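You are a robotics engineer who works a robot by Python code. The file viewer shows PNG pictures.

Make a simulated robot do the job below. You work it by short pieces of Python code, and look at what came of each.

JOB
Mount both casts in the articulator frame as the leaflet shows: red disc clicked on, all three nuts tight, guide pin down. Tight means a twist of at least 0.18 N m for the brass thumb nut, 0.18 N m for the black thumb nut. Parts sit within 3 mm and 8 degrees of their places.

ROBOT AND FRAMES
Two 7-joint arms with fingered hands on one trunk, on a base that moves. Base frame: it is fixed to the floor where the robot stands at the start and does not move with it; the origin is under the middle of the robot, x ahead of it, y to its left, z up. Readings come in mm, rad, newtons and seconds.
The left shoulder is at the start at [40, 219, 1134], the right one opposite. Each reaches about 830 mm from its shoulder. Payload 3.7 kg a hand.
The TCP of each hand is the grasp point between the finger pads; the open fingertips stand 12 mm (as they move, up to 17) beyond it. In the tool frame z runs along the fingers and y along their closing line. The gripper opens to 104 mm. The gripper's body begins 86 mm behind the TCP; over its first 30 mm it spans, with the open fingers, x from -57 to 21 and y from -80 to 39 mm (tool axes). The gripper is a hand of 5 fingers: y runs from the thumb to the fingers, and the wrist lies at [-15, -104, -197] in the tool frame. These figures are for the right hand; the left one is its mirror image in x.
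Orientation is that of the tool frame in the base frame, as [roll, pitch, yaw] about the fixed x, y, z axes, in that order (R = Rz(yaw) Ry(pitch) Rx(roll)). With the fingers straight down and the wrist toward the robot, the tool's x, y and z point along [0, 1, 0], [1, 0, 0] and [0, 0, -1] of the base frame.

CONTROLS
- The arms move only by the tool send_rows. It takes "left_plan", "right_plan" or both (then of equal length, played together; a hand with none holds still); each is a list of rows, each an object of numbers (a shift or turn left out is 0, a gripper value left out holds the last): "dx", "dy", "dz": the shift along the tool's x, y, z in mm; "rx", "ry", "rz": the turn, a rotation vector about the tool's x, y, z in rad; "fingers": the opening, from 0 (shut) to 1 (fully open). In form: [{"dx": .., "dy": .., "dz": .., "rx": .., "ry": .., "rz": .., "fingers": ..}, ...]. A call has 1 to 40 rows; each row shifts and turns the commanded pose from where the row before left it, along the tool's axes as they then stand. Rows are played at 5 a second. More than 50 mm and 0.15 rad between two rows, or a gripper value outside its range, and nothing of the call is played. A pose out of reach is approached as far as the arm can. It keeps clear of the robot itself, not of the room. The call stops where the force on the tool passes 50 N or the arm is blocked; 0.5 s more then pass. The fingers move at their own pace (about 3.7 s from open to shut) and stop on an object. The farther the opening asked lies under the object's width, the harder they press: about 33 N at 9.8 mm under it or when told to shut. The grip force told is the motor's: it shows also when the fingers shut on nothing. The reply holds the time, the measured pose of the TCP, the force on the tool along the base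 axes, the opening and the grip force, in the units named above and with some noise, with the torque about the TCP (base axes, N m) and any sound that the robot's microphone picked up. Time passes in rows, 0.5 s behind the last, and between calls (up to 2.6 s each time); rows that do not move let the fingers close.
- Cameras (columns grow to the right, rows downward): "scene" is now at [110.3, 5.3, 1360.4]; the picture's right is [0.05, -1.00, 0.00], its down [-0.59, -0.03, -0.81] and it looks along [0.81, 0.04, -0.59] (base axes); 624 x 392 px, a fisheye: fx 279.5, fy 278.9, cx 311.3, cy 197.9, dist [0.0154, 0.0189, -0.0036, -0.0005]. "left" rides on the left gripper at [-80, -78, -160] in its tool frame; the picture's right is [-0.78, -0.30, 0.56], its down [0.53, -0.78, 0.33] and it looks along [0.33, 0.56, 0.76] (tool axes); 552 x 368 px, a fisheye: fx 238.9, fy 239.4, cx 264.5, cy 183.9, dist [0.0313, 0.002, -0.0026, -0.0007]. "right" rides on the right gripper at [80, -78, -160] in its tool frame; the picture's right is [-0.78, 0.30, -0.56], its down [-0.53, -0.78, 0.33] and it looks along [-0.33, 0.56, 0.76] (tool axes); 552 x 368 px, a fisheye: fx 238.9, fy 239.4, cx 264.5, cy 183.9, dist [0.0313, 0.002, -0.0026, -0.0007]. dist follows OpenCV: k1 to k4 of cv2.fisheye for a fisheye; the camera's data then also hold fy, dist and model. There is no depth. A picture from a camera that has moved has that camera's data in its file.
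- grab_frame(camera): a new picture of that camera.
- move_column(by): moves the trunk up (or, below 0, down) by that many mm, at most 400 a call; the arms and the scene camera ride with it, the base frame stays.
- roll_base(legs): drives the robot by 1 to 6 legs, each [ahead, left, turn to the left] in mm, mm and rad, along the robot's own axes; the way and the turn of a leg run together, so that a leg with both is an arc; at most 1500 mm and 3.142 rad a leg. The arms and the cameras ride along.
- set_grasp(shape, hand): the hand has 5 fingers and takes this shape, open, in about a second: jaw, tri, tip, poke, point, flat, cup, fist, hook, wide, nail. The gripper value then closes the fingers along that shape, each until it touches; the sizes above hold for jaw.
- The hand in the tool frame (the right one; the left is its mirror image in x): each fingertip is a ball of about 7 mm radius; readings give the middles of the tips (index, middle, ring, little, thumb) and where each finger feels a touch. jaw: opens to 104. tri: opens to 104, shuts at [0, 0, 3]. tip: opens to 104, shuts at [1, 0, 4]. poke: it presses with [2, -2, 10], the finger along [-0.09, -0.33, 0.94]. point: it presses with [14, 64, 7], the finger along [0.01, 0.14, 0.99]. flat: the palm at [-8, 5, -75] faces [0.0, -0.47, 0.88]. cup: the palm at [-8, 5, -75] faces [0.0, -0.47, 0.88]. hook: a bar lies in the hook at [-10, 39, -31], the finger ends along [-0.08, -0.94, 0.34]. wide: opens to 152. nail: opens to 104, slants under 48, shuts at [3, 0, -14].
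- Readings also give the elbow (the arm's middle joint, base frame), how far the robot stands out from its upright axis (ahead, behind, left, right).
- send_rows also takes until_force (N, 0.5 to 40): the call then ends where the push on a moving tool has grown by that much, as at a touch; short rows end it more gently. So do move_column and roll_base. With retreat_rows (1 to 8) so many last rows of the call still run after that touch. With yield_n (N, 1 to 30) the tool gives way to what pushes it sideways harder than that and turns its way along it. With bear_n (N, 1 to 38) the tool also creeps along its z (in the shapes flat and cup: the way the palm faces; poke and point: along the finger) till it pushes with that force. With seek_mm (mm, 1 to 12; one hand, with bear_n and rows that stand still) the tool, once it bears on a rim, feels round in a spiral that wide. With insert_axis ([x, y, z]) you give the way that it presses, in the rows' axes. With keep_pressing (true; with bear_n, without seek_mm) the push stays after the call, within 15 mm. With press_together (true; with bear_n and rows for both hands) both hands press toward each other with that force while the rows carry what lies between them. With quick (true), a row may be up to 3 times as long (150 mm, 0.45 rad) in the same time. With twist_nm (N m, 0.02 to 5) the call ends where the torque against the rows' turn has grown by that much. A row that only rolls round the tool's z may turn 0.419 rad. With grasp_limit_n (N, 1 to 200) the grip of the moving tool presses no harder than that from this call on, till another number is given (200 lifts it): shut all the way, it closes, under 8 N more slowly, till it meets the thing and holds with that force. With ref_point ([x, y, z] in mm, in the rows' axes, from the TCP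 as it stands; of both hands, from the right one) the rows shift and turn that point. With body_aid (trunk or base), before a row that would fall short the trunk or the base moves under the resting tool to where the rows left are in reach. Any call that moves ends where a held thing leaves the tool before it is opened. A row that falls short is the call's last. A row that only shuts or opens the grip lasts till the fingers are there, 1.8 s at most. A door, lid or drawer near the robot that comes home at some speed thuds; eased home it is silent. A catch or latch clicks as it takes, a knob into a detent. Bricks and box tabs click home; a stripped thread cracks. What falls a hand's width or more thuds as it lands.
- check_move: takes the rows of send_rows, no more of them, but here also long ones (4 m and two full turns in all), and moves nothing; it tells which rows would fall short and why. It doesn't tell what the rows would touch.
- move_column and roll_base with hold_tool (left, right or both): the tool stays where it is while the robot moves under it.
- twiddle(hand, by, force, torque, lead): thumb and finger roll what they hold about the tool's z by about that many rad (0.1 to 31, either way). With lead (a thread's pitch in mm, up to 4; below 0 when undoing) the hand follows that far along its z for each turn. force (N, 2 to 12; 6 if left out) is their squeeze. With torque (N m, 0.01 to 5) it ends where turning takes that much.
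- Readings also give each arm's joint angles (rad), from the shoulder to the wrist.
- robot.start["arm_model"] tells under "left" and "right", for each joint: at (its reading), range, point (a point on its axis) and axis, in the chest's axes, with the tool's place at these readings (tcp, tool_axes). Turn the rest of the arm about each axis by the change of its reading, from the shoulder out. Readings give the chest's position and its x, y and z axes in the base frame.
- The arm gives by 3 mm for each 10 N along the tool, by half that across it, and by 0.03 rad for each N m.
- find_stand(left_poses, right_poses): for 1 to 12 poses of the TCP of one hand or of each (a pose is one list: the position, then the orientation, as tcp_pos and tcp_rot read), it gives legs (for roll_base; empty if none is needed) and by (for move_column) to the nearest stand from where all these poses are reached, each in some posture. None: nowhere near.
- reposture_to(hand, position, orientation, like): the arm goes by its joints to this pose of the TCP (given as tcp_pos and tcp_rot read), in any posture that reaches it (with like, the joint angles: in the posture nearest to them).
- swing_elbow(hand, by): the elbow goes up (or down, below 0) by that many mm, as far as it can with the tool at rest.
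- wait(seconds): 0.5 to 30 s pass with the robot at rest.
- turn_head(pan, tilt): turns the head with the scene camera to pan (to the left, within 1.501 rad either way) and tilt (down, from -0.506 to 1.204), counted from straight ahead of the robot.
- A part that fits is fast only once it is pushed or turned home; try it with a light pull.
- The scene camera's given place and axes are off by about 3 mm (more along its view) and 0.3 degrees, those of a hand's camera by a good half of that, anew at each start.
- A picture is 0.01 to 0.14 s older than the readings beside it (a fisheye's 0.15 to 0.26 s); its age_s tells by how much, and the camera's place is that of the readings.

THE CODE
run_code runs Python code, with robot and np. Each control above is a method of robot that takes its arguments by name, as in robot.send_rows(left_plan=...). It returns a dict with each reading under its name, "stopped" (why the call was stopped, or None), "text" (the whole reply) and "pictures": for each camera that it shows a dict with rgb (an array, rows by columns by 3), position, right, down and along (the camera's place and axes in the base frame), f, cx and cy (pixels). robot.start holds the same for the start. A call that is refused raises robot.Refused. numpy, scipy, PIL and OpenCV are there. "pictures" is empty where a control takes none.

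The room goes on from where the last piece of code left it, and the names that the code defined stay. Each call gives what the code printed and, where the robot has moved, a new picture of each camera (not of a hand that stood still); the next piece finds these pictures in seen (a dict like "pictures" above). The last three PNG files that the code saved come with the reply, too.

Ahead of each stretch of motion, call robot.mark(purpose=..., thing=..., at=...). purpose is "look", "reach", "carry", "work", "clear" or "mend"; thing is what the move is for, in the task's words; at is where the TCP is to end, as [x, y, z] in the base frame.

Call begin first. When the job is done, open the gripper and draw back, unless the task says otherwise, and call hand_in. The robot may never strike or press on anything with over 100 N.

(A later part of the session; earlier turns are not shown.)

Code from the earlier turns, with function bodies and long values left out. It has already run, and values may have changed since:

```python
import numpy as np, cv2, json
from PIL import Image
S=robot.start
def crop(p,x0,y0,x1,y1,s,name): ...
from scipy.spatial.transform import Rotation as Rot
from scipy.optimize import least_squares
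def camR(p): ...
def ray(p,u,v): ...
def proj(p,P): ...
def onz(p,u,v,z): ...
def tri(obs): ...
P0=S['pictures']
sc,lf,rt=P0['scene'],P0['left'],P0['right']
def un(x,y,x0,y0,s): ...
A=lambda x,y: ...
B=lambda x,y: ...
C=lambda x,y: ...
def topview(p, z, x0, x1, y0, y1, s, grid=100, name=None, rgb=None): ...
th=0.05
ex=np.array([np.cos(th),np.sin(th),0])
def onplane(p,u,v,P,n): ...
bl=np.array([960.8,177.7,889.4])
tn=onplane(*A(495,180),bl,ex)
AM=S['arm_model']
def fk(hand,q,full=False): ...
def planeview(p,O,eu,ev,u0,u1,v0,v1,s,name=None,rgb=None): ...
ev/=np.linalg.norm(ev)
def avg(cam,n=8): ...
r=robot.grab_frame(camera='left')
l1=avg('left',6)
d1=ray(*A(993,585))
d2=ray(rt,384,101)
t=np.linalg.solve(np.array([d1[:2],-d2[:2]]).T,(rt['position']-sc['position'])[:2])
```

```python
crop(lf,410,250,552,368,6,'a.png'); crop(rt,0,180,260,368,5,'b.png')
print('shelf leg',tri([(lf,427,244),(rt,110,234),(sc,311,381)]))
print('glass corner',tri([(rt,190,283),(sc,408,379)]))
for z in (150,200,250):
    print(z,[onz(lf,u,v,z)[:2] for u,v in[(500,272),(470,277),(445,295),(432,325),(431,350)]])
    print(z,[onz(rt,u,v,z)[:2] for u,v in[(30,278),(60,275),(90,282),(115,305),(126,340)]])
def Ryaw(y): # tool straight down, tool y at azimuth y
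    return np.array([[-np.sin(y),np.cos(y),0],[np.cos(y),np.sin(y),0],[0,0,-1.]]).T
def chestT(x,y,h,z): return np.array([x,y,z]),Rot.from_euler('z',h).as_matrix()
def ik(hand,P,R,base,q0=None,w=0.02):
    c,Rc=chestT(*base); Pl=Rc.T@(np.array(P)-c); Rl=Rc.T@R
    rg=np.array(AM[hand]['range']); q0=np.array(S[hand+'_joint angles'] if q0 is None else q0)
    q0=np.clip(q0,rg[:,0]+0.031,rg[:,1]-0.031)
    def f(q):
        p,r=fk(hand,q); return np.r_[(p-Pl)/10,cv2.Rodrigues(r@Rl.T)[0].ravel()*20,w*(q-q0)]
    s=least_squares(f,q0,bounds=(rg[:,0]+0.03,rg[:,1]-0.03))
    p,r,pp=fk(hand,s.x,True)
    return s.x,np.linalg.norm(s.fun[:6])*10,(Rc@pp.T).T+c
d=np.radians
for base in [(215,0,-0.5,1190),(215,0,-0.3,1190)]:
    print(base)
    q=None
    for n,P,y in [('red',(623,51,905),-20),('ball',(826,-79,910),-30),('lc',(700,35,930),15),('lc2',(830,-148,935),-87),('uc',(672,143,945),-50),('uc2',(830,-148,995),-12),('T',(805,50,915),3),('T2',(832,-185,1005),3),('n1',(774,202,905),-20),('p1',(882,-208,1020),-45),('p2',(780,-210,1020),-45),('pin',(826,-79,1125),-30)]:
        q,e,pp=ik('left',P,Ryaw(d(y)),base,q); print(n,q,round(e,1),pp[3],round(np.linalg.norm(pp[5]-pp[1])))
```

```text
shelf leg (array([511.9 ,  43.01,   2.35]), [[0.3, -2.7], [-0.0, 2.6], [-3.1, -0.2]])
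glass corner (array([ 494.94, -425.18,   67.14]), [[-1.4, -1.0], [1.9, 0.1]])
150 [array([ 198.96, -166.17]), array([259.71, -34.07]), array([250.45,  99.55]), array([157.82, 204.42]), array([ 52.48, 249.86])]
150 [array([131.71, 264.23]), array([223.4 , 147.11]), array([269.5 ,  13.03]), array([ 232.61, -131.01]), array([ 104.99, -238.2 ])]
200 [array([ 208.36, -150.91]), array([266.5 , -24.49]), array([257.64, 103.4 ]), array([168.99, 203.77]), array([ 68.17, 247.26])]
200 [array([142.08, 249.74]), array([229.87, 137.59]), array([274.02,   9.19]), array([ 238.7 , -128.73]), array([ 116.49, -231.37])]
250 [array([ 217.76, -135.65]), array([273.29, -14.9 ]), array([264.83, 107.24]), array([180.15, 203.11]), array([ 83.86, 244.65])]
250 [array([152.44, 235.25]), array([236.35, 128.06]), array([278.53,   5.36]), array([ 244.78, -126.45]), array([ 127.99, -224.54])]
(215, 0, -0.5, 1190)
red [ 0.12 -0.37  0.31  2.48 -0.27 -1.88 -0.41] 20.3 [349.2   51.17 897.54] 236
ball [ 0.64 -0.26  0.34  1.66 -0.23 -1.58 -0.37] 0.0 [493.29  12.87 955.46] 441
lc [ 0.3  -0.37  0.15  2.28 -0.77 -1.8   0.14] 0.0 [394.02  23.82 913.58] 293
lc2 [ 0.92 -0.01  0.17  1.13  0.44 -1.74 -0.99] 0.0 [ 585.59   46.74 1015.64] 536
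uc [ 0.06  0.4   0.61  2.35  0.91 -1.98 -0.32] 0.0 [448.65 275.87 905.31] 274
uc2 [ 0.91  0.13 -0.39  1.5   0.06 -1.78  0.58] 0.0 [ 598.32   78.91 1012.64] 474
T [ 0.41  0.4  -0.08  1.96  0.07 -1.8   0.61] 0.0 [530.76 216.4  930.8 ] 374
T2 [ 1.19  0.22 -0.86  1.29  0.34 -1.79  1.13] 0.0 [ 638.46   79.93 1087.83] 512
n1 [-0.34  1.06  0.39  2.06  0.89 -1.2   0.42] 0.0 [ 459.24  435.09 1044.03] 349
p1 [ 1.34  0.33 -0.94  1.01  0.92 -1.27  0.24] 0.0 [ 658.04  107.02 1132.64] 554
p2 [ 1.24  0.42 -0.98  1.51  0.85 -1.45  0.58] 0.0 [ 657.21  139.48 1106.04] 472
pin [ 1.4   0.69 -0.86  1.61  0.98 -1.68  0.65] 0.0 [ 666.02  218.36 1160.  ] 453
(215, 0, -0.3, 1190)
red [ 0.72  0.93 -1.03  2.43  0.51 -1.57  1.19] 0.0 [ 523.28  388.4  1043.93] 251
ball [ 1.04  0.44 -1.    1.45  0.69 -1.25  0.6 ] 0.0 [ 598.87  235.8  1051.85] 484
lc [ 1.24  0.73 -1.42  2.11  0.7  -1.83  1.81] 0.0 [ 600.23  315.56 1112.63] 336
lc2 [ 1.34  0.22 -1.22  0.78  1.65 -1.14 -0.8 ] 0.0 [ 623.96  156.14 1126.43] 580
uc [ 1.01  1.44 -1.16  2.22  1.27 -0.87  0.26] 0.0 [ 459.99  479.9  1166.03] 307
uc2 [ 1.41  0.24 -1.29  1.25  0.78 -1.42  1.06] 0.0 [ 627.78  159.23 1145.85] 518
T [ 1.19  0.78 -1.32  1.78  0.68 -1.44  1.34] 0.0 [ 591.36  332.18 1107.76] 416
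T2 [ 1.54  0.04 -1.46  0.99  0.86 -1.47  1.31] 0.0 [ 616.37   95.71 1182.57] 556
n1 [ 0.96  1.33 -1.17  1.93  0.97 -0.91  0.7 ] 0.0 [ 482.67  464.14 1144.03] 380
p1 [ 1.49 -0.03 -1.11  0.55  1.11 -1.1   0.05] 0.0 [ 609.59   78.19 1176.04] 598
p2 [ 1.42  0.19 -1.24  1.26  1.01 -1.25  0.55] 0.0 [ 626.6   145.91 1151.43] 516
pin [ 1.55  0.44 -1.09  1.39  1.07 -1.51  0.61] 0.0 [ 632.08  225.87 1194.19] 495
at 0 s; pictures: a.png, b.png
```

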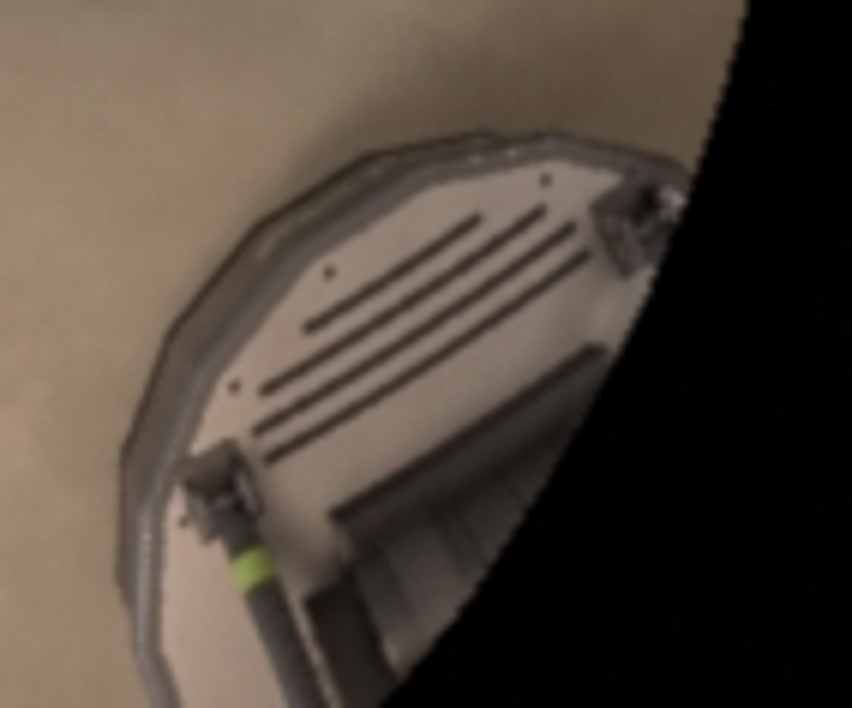

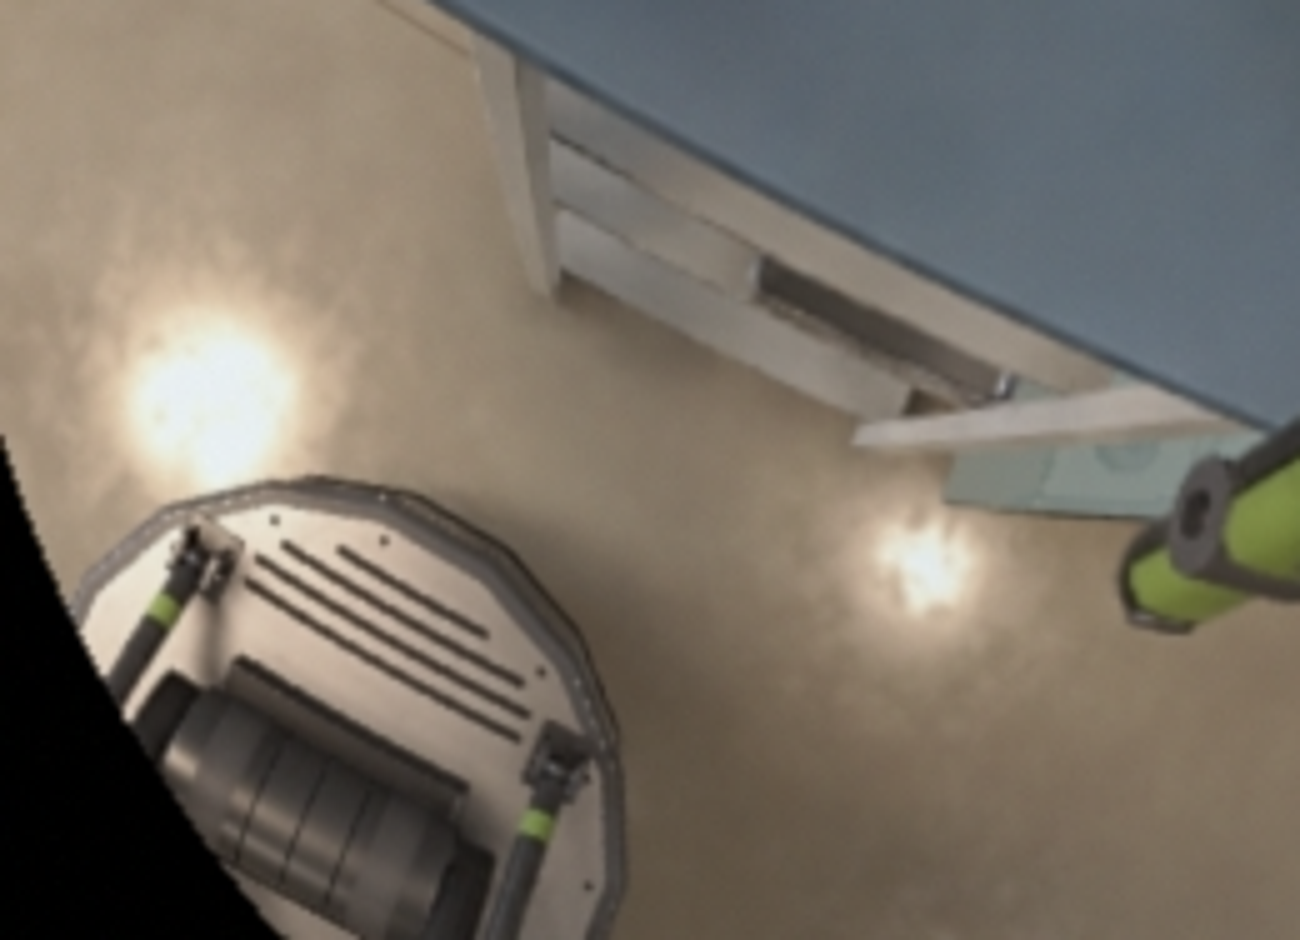

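```python
from scipy.optimize import minimize
from scipy.ndimage import distance_transform_edt as edt, map_coordinates
m=np.zeros((368,552),np.uint8); cv2.circle(m,(264,184),272,1,-1)
cv2.fillPoly(m,[np.array([(0,245),(60,228),(130,190),(165,150),(200,138),(245,152),(266,168),(250,190),(240,230),(265,260),(310,300),(300,313),(260,300),(200,275),(150,330),(145,368),(0,368)])],0)
mp=np.pad(m,300); SD=edt(mp)-edt(1-mp)
ln=np.cross(-ex,ev); print(ln)
LP=np.array([bl+ex*a+ev*b for a in np.linspace(0,420,7) for b in np.linspace(0,297,5)])
def Rof(rpy): return Rot.from_euler('xyz',rpy).as_matrix()
CAMT={}
for h in('left','right'):
    R=Rof(S[h+'_tcp_rot']); p=P0[h]; CAMT[h]=(R.T@(p['position']-S[h+'_tcp_pos']),R.T@camR(p))
def vcam(h,P,R):
    p=dict(P0[h]); M=R@CAMT[h][1]; p.update(position=P+R@CAMT[h][0],right=M[:,0],down=M[:,1],along=M[:,2]); return p
base=(250,320,-0.85,1194)
c,Rc=chestT(*base); qs=np.array(S['left_joint angles']); rg=np.array(AM['left']['range'])
HP=np.array(S['left_fingertips']+[[-80,-78,-160],[0,0,-80]])
def cost(q,show=False):
    p,r,pp=fk('left',q,True); P=c+Rc@p; R=Rc@r; cam=vcam('left',P,R)
    uv=proj(cam,LP); sd=map_coordinates(SD,[uv[:,1]+300,uv[:,0]+300],order=1,mode='nearest')
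    du=np.linalg.norm(proj(cam,LP+ex)-uv,axis=1); dv=np.linalg.norm(proj(cam,LP+ev)-uv,axis=1)
    H=P+HP@R.T; cl=((H-bl)@ln).min(); cz=H[:,2].min()-887
    J=np.mean(1/du**2+1/dv**2)+0.02*np.sum(np.minimum(sd-6,0)**2)+0.02*min(cl-75,0)**2+0.02*min(cz-100,0)**2+0.12*np.sum((q-qs)**2)+30*min(q[3]-0.65,0)**2
    if show: print(P,Rot.from_matrix(R).as_euler('xyz'),'cam',cam['position'],'res',(1/du).max(),(1/du).mean(),(1/dv).mean(),'sd',sd.min(),cl,cz,q,'elbow',c+Rc@pp[3],'turn',Rot.from_matrix(r@Ryaw(0).T).magnitude()); return P,R
    return J
rs=[]
rng=np.random.default_rng(0)
for i in range(10):
    q0=np.clip(np.array([1.4,0.8,-0.8,0.7,1,-1,0.6])+rng.normal(0,[.1,.1,.4,.05,.8,.5,.8]),rg[:,0]+.15,rg[:,1]-.15)
    s=minimize(cost,q0,bounds=list(zip(rg[:,0]+.15,rg[:,1]-.15)),method='L-BFGS-B'); rs.append((s.fun,s.x))
rs.sort(key=lambda a:a[0])
for f,q in rs[:5]: print(round(f,2)); cost(q,True)
```

```text
[-0.04  0.86  0.51]
5.38
[1090.33  263.97 1035.58] [-2.39  0.78  2.27] cam [1089.87  345.07 1212.86] res 2.3794474076526626 1.5537023372459537 1.5074491863340047 sd 3.865266484303693 127.45571888798092 99.72108581348698 [ 1.27  1.1  -0.96  0.64  1.76 -1.07  0.87] elbow [ 747.89  502.44 1158.98] turn 1.5541849188386438
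5.39
[1091.63  271.31 1034.12] [-2.45  0.82  2.19] cam [1084.37  354.57 1210.25] res 2.4214033864047684 1.5831663690680298 1.527069119636677 sd 4.8405434833890055 132.42467055648387 99.76299707268288 [ 1.16  1.09 -0.72  0.64  1.65 -1.09  0.78] elbow [ 745.7   503.57 1144.93] turn 1.5021047169884318
5.69
[1077.4   272.6  1037.61] [-2.34  0.77  2.46] cam [1069.97  357.32 1213.03] res 2.514361040143607 1.6164108061132678 1.5524140707997864 sd 3.8831319543812133 141.9055012838846 99.68649524520106 [ 0.87  1.14 -0.4   0.96  1.4  -1.11  1.23] elbow [ 731.64  534.76 1119.05] turn 1.6931224540694918
7.52
[1138.64  276.59 1106.3 ] [2.57 0.26 0.79] cam [ 992.73  345.48 1215.72] res 3.244319171448204 1.9412361916563572 1.6167275831702081 sd 5.169327814011177 170.95033407417247 186.83896913281842 [ 1.15  1.02 -0.34  0.64  1.56 -0.91 -0.6 ] elbow [ 748.19  488.7  1142.52] turn 0.6362296309911011
8.89
[1118.26  290.27 1030.08] [-2.67  1.08  2.03] cam [1067.85  398.33 1184.31] res 2.554103787886535 1.7047030405944945 1.6011206906510287 sd 3.7905230034201374 150.0786197722011 99.86556125856066 [1.71 0.7  2.33 0.65 1.99 1.09 2.85] elbow [ 754.54  403.12 1215.28] turn 1.4917126522457473
at 0 s; pictures: none, as the robot has not moved
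```

```python
from scipy.interpolate import CubicSpline
st=dict(S); LOG=[]
def upd(r,show=None):
    st.update({k:v for k,v in r.items() if k!='pictures'}); LOG.append({k:v for k,v in r.items() if k!='pictures'})
    if show=='all': print(r['text'])
    elif show:
        other='right' if show=='left' else 'left'
        print('\n'.join(l for l in r['text'].split('\n') if not l.startswith((other+'_','chest axes','stands out','trunk travel','head pan'))))
    return r
def pose(h): return np.array(st[h+'_tcp_pos'],float),Rof(st[h+'_tcp_rot'])
def rows_from(P0_,R0_,poses,fing=None):
    rows=[];P,R=P0_,R0_
    for i,(Q,Rq) in enumerate(poses):
        dd=R.T@(Q-P); rv=Rot.from_matrix(R.T@Rq).as_rotvec()
        row=dict(zip(('dx','dy','dz','rx','ry','rz'),map(float,np.r_[dd,rv])))
        if fing is not None: row['fingers']=float(fing if np.isscalar(fing) else fing[i])
        rows.append(row);P,R=Q,Rq
    return rows
def path(P,R,way,v=35,w=0.11,blend=30,ease=True):
    # way: list of (pos,R or None); rounded corners, eased ends
    Ps=[np.array(P,float)];Rs=[R]
    for p,r in way: Ps.append(np.array(p,float));Rs.append(Rs[-1] if r is None else r)
    from scipy.spatial.transform import Slerp
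    T=np.r_[0,np.cumsum([max(np.linalg.norm(Ps[i+1]-Ps[i])/v,Rot.from_matrix(Rs[i].T@Rs[i+1]).magnitude()/w,1e-3) for i in range(len(way))])]
    sl=Slerp(T,Rot.from_matrix(Rs)); Ps=np.array(Ps)
    lin=lambda t:np.array([np.interp(t,T,Ps[:,k]) for k in range(3)])
    def pos(t):
        for i in range(1,len(T)-1):
            l0=np.linalg.norm(Ps[i]-Ps[i-1])+1e-6;l1=np.linalg.norm(Ps[i+1]-Ps[i])+1e-6
            a=T[i]-(T[i]-T[i-1])*min(blend/l0,0.5);b=T[i]+(T[i+1]-T[i])*min(blend/l1,0.5)
            if a<t<b:
                u=(t-a)/(b-a);return (1-u)**2*lin(a)+2*u*(1-u)*Ps[i]+u*u*lin(b)
        return lin(t)
    n=max(1,int(np.ceil(T[-1])))
    while True:
        wt=np.array([min(1,(i+1)/2.5,(n-i)/3) for i in range(n)]) if ease else np.ones(n)
        if wt.sum()>=T[-1]: break
        n+=1
    ts=np.minimum(np.cumsum(wt)/wt.sum()*T[-1],T[-1])
    return [(pos(t),sl(t).as_matrix()) for t in ts]
CMD={}
def plan(h,way,fing=None,frm=None,**kw):
    P,R=frm if frm is not None else (CMD.get(h) or pose(h))
    ps=path(P,R,way,**kw); return rows_from(P,R,ps,fing),ps[-1]
def chk(h,way,**kw):
    rows,_=plan(h,way,**kw); r=robot.check_move(**{h+'_plan':rows}); print(len(rows),'rows:',r['text']); return r
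def go(h,way,fing=None,opts={},show=True,**kw):
    rows,end=plan(h,way,fing,**kw)
    r=upd(robot.send_rows(**{h+'_plan':rows},**opts),h if show else None)
    CMD[h]=end if (r['stopped'] is None and not any(k in opts for k in('bear_n','yield_n'))) else None
    P,R=pose(h); print(len(rows),'rows; err',P-end[0],np.degrees(Rot.from_matrix(R@end[1].T).as_rotvec()),'stopped:',r['stopped'])
    return r
def leg(x,y,h):
    x0,y0,h0=st['robot x, y, heading']; t=h-h0; k=np.sinc(t/2/np.pi)
    v=Rot.from_euler('z',-h0-t/2).apply([x-x0,y-y0,0])/k
    return [float(v[0]),float(v[1]),float(t)]
Plook,Rlook=cost(rs[0][1],True)
robot.mark(purpose='look',thing='leaflet',at=[float(x) for x in Plook])
upd(robot.move_column(by=60))
r=upd(robot.roll_base(legs=[leg(250,320,-0.85)]),'all')
chk('left',[((900,260,1170),Rot.from_matrix([pose('left')[1],Rlook]).mean().as_matrix()),(Plook,Rlook)])
```

```text
[1090.33  263.97 1035.58] [-2.39  0.78  2.27] cam [1089.87  345.07 1212.86] res 2.3794474076526626 1.5537023372459537 1.5074491863340047 sd 3.865266484303693 127.45571888798092 99.72108581348698 [ 1.27  1.1  -0.96  0.64  1.76 -1.07  0.87] elbow [ 747.89  502.44 1158.98] turn 1.5541849188386438
time: 4.5
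left_tcp_pos: [775.7, 113.4, 1213.9]
left_tcp_rot: [-3.14, 0.002, 0.716]
left_wrist_force: [-0.5, -0.1, -0.5]
left_torque: [0.0, 0.02, 0.01]
left_opening: 103.4
left_grasp_force: 0.1
left_shape: jaw
left_fingertips: [[-6.0, 58.0, 3.5], [10.8, 58.4, 3.8], [27.8, 60.0, 0.3], [44.3, 57.0, -19.0], [1.0, -58.7, 1.8]]
left_joint angles: [1.478, 0.782, -0.634, 1.777, 1.114, -1.99, 0.654]
left_elbow: [756.6, 390.7, 1188.8]
right_tcp_pos: [425.4, -135.2, 1226.9]
right_tcp_rot: [-3.138, 0.003, 0.715]
right_wrist_force: [0.2, 0.0, 0.2]
right_torque: [0.01, 0.01, 0.03]
right_opening: 103.9
right_grasp_force: 0.1
right_shape: jaw
right_fingertips: [[5.9, 57.5, 3.0], [-11.3, 58.6, 4.4], [-28.1, 58.5, 0.3], [-42.5, 56.9, -18.9], [0.1, -59.1, 2.7]]
right_joint angles: [1.735, 0.663, -0.941, 1.904, -1.847, 1.977, -2.077]
right_elbow: [137.2, -171.2, 1250.0]
trunk travel left (down, up): [-431.0, 40.0]
robot x, y, heading: [245.3, 312.0, -0.855]
stands out: [571.0, 321.0, 515.0, 476.0]
chest position: [248.8, 309.3, 1193.4]
chest axes: [[0.6556, -0.7551, -0.0027], [0.7551, 0.6557, -0.001], [0.0025, -0.0014, 1.0]]
head pan, tilt: [0.054, 0.63]
16 rows: every row is in reach
left fingertips at the last pose, as now bent (base frame): [[1140.0, 265.0, 1013.0], [1133.0, 274.0, 1000.0], [1127.0, 286.0, 990.0], [1121.0, 310.0, 990.0], [1036.0, 257.0, 1066.0]]
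at 5 s; pictures: scene, right, left
```

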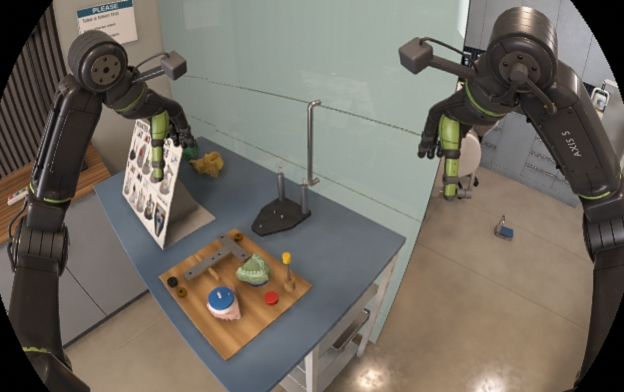

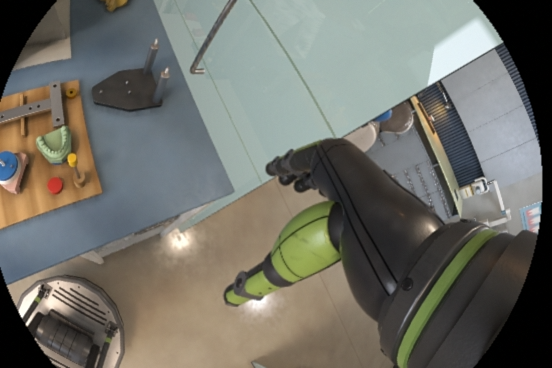

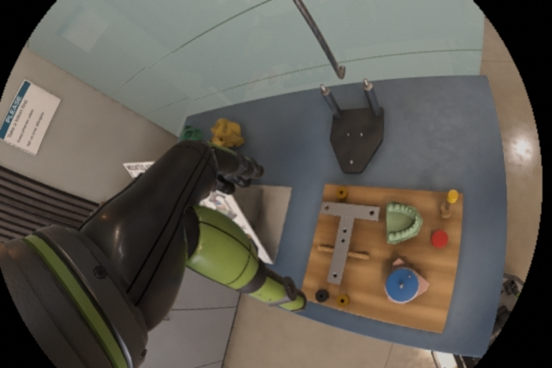

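```python
PIC={'s0':sc,'l0':l1,'r0':rt}
def snap(tag,cams=('scene','left','right'),n=6):
    for c_ in cams:
        p=avg(c_,n); p['st']=dict(st); p['cam']=c_; PIC[c_[0]+tag]=p
    import pickle; pickle.dump(PIC,open('pics.pkl','wb'))
for k,c_ in (('s0','scene'),('l0','left'),('r0','right')): PIC[k]=dict(PIC[k],cam=c_,st={a:b for a,b in S.items() if a not in('pictures',)})
st.pop('pictures',None)
snap('1')
Plook=Plook+[-4,-4,0]
way=[((920,260,1150),Rot.from_matrix([pose('left')[1],Rlook]).mean().as_matrix()),(Plook,Rlook)]
LD=np.array([bl+ex*a+ev*b for a in np.linspace(0,420,43) for b in np.linspace(0,297,30)])
print([int(np.linalg.norm((P+HP@R.T)[:,None]-LD,axis=2).min()) for P,R in path(*pose('left'),way,blend=100)])
r=go('left',way,blend=100)
snap('2',('left',),10)
planeview(PIC['l2'],bl,-ex,ev,-440,20,-20,320,3,'a.png');
```

```text
[155, 149, 146, 143, 145, 149, 154, 159, 161, 159, 155, 147, 140, 132, 126, 124]
time: 8.9
left_tcp_pos: [1083.8, 260.0, 1037.7]
left_tcp_rot: [-2.399, 0.783, 2.261]
left_wrist_force: [0.1, 0.3, -0.3]
left_torque: [-0.01, -0.01, -0.03]
left_opening: 103.8
left_grasp_force: 0.1
left_shape: jaw
left_fingertips: [[-6.0, 58.0, 3.5], [10.8, 58.4, 3.8], [27.8, 60.0, 0.3], [44.3, 57.0, -19.0], [1.0, -58.7, 1.8]]
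left_joint angles: [1.044, 1.079, -0.466, 0.745, 1.452, -1.182, 0.915]
left_elbow: [743.8, 493.3, 1131.2]
left joints allow a turn about the tool's z of: [0.873, -0.349]
robot x, y, heading: [245.3, 312.0, -0.855]
chest position: [249.5, 310.9, 1195.4]
16 rows; err [-2.53  0.03  2.12] [ 0.03 -0.32 -0.15] stopped: None
at 9 s; pictures: scene, left, a.png
```

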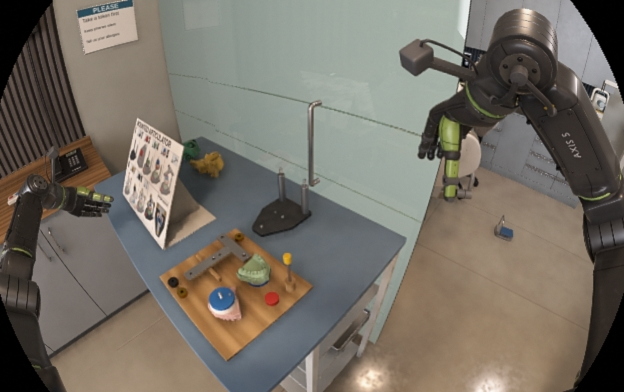

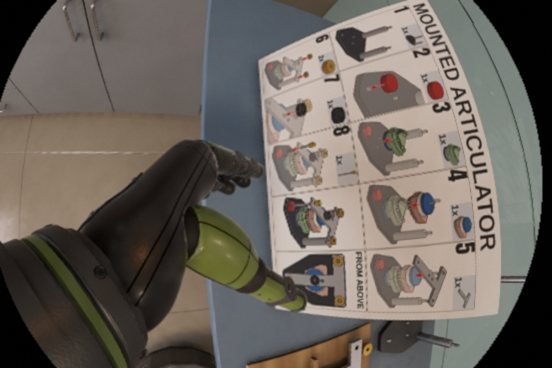

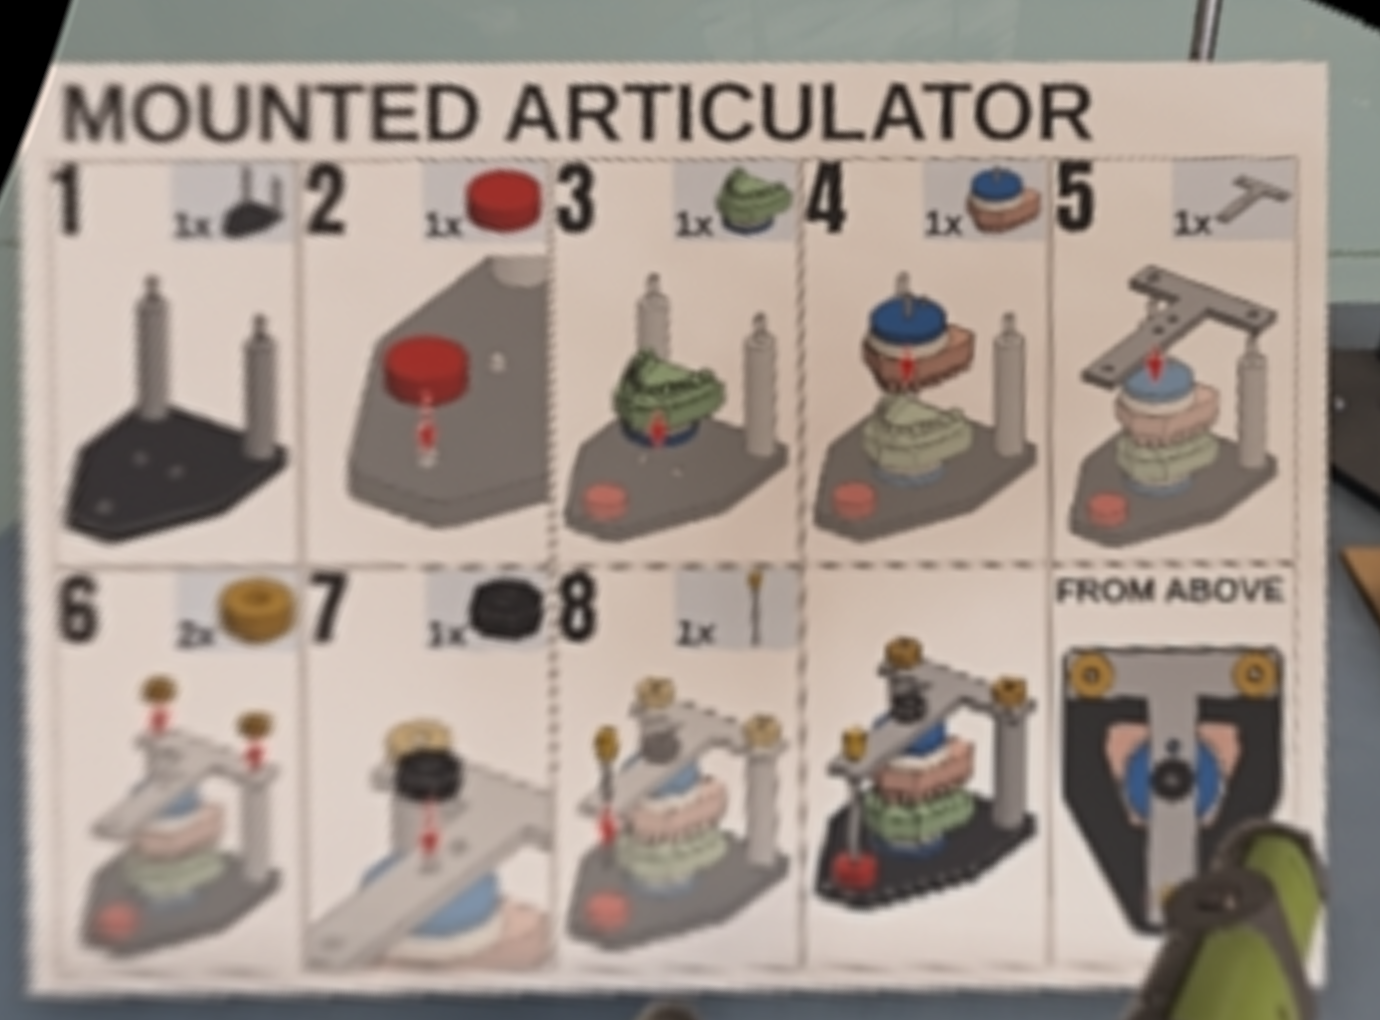

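```python
def sharp(p,a=0.8,s=1.0):
    f=p.get('rgbf',p['rgb'].astype(np.float32)); return np.clip(f+a*(f-cv2.GaussianBlur(f,(0,0),s)),0,255).astype(np.uint8)
p=PIC['l2']
i1=planeview(p,bl,-ex,ev,-262,-2,130,250,6,rgb=sharp(p)); i2=planeview(p,bl,-ex,ev,-262,-2,0,120,6,rgb=sharp(p))
Image.fromarray(np.vstack([i1,i2])).save('a.png')
crop(sharp(PIC['l1']),300,175,475,325,8,'b.png')
crop(sharp(PIC['s1']),150,160,330,340,7,'c.png')
```

```text
at 9 s; pictures: a.png, b.png, c.png
```

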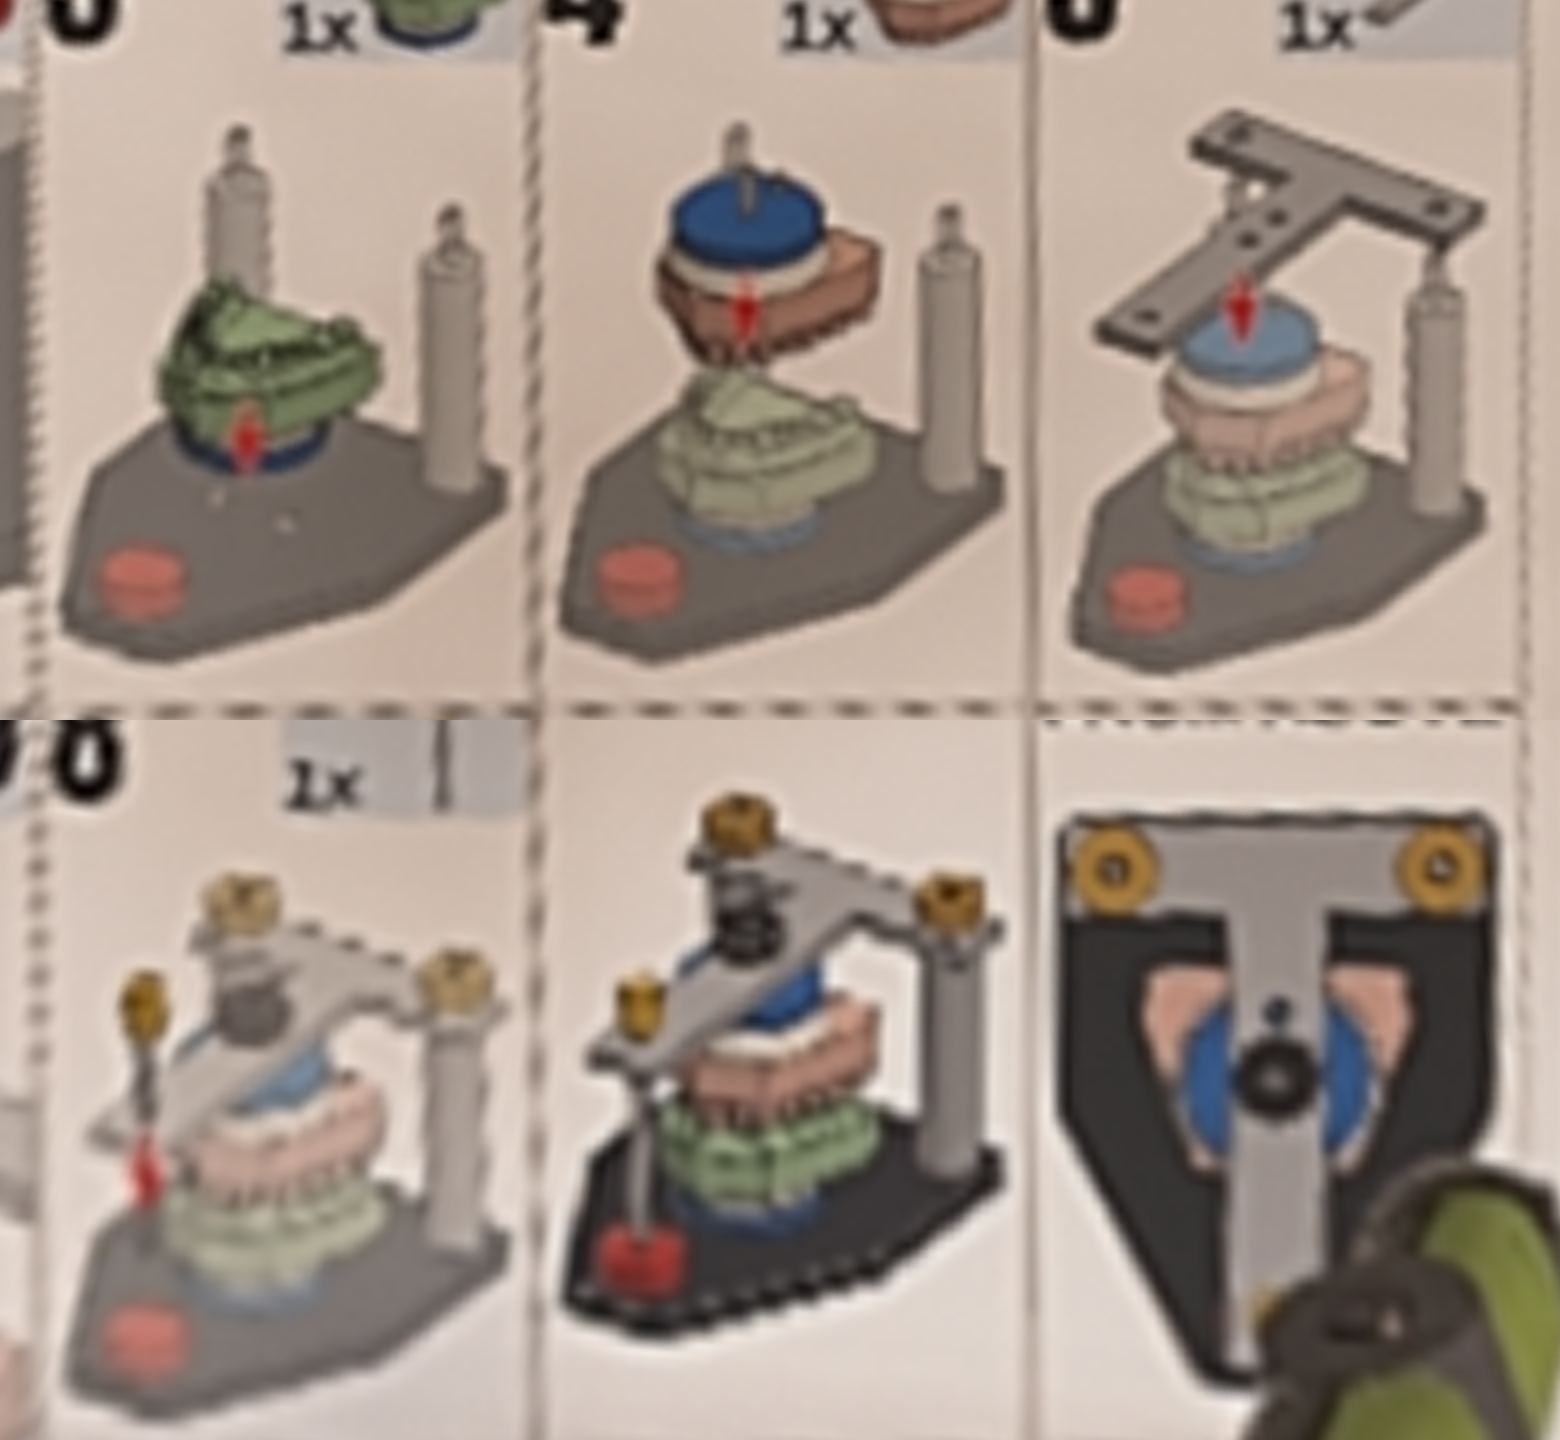

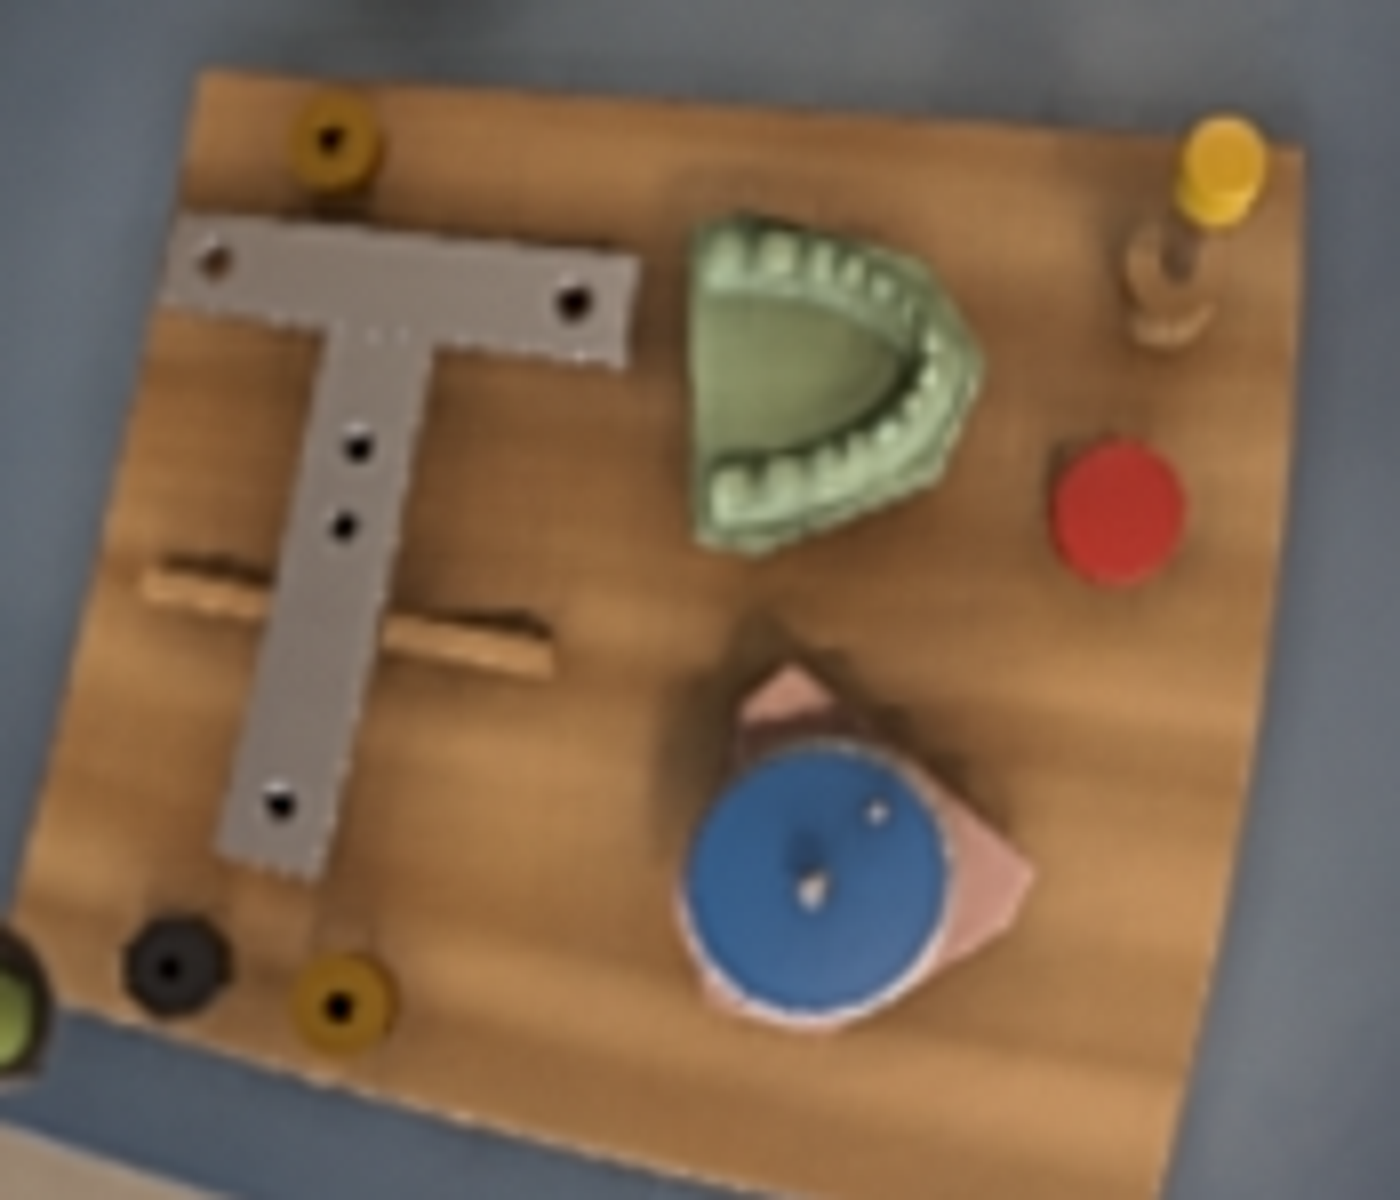

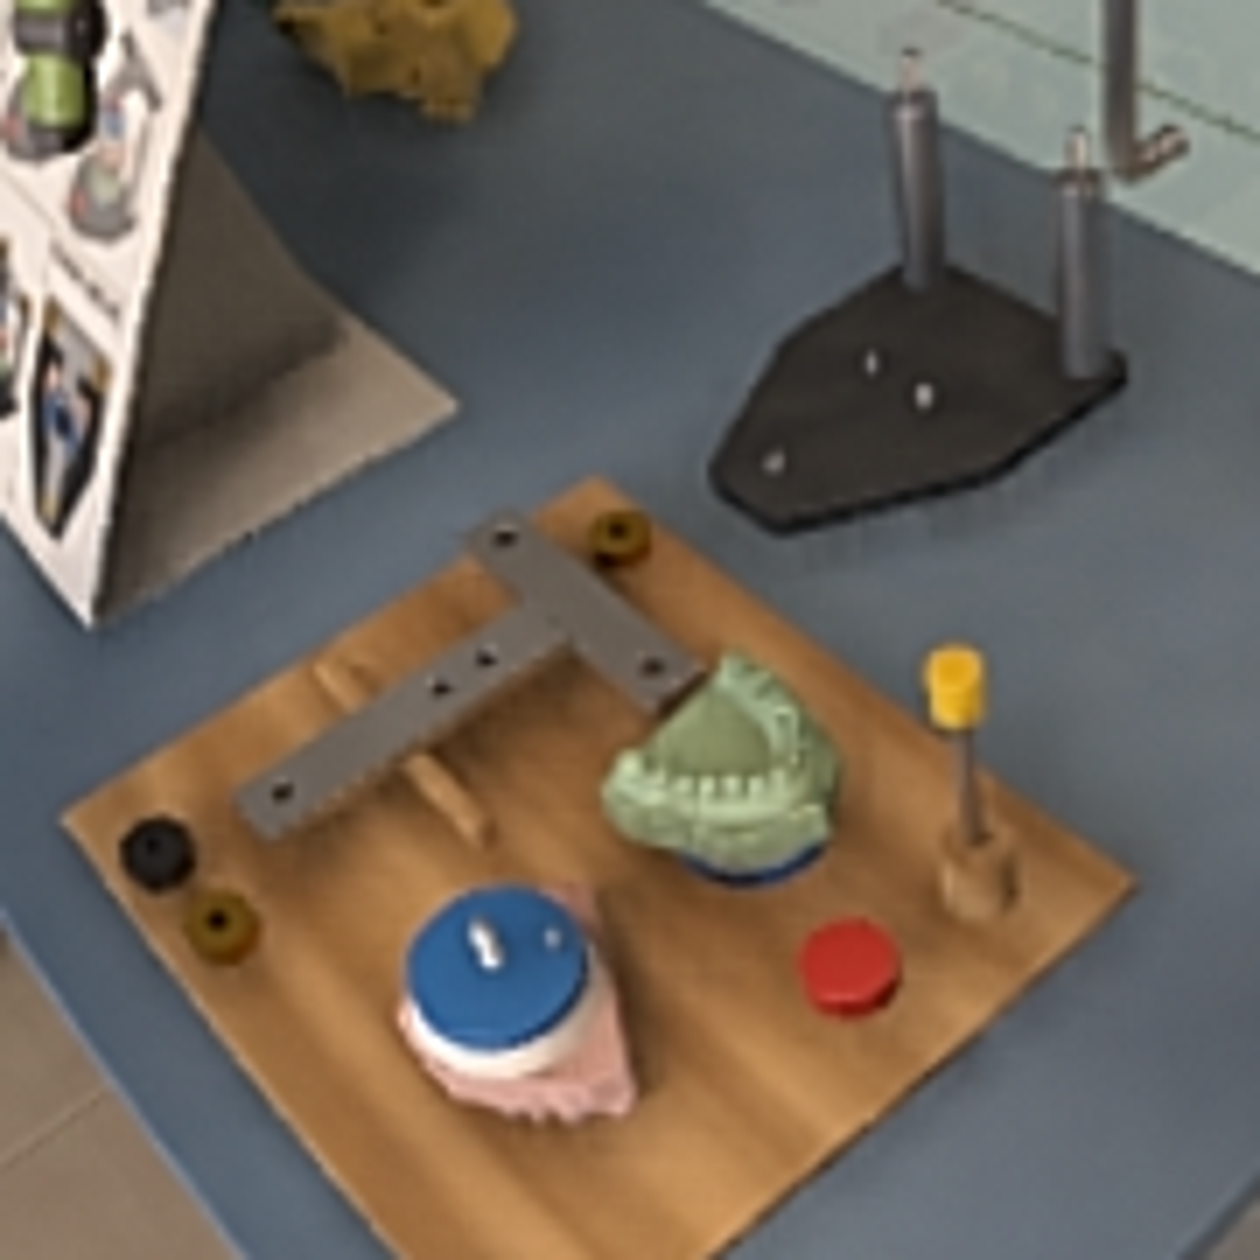

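```python
crop(sharp(PIC['l1']),305,60,405,180,10,'a.png')
crop(sharp(PIC['r1']),0,30,215,210,6,'b.png')
crop(sharp(PIC['l2']),240,300,470,368,6,'c.png')
```

```text
at 9 s; pictures: a.png, b.png, c.png
```

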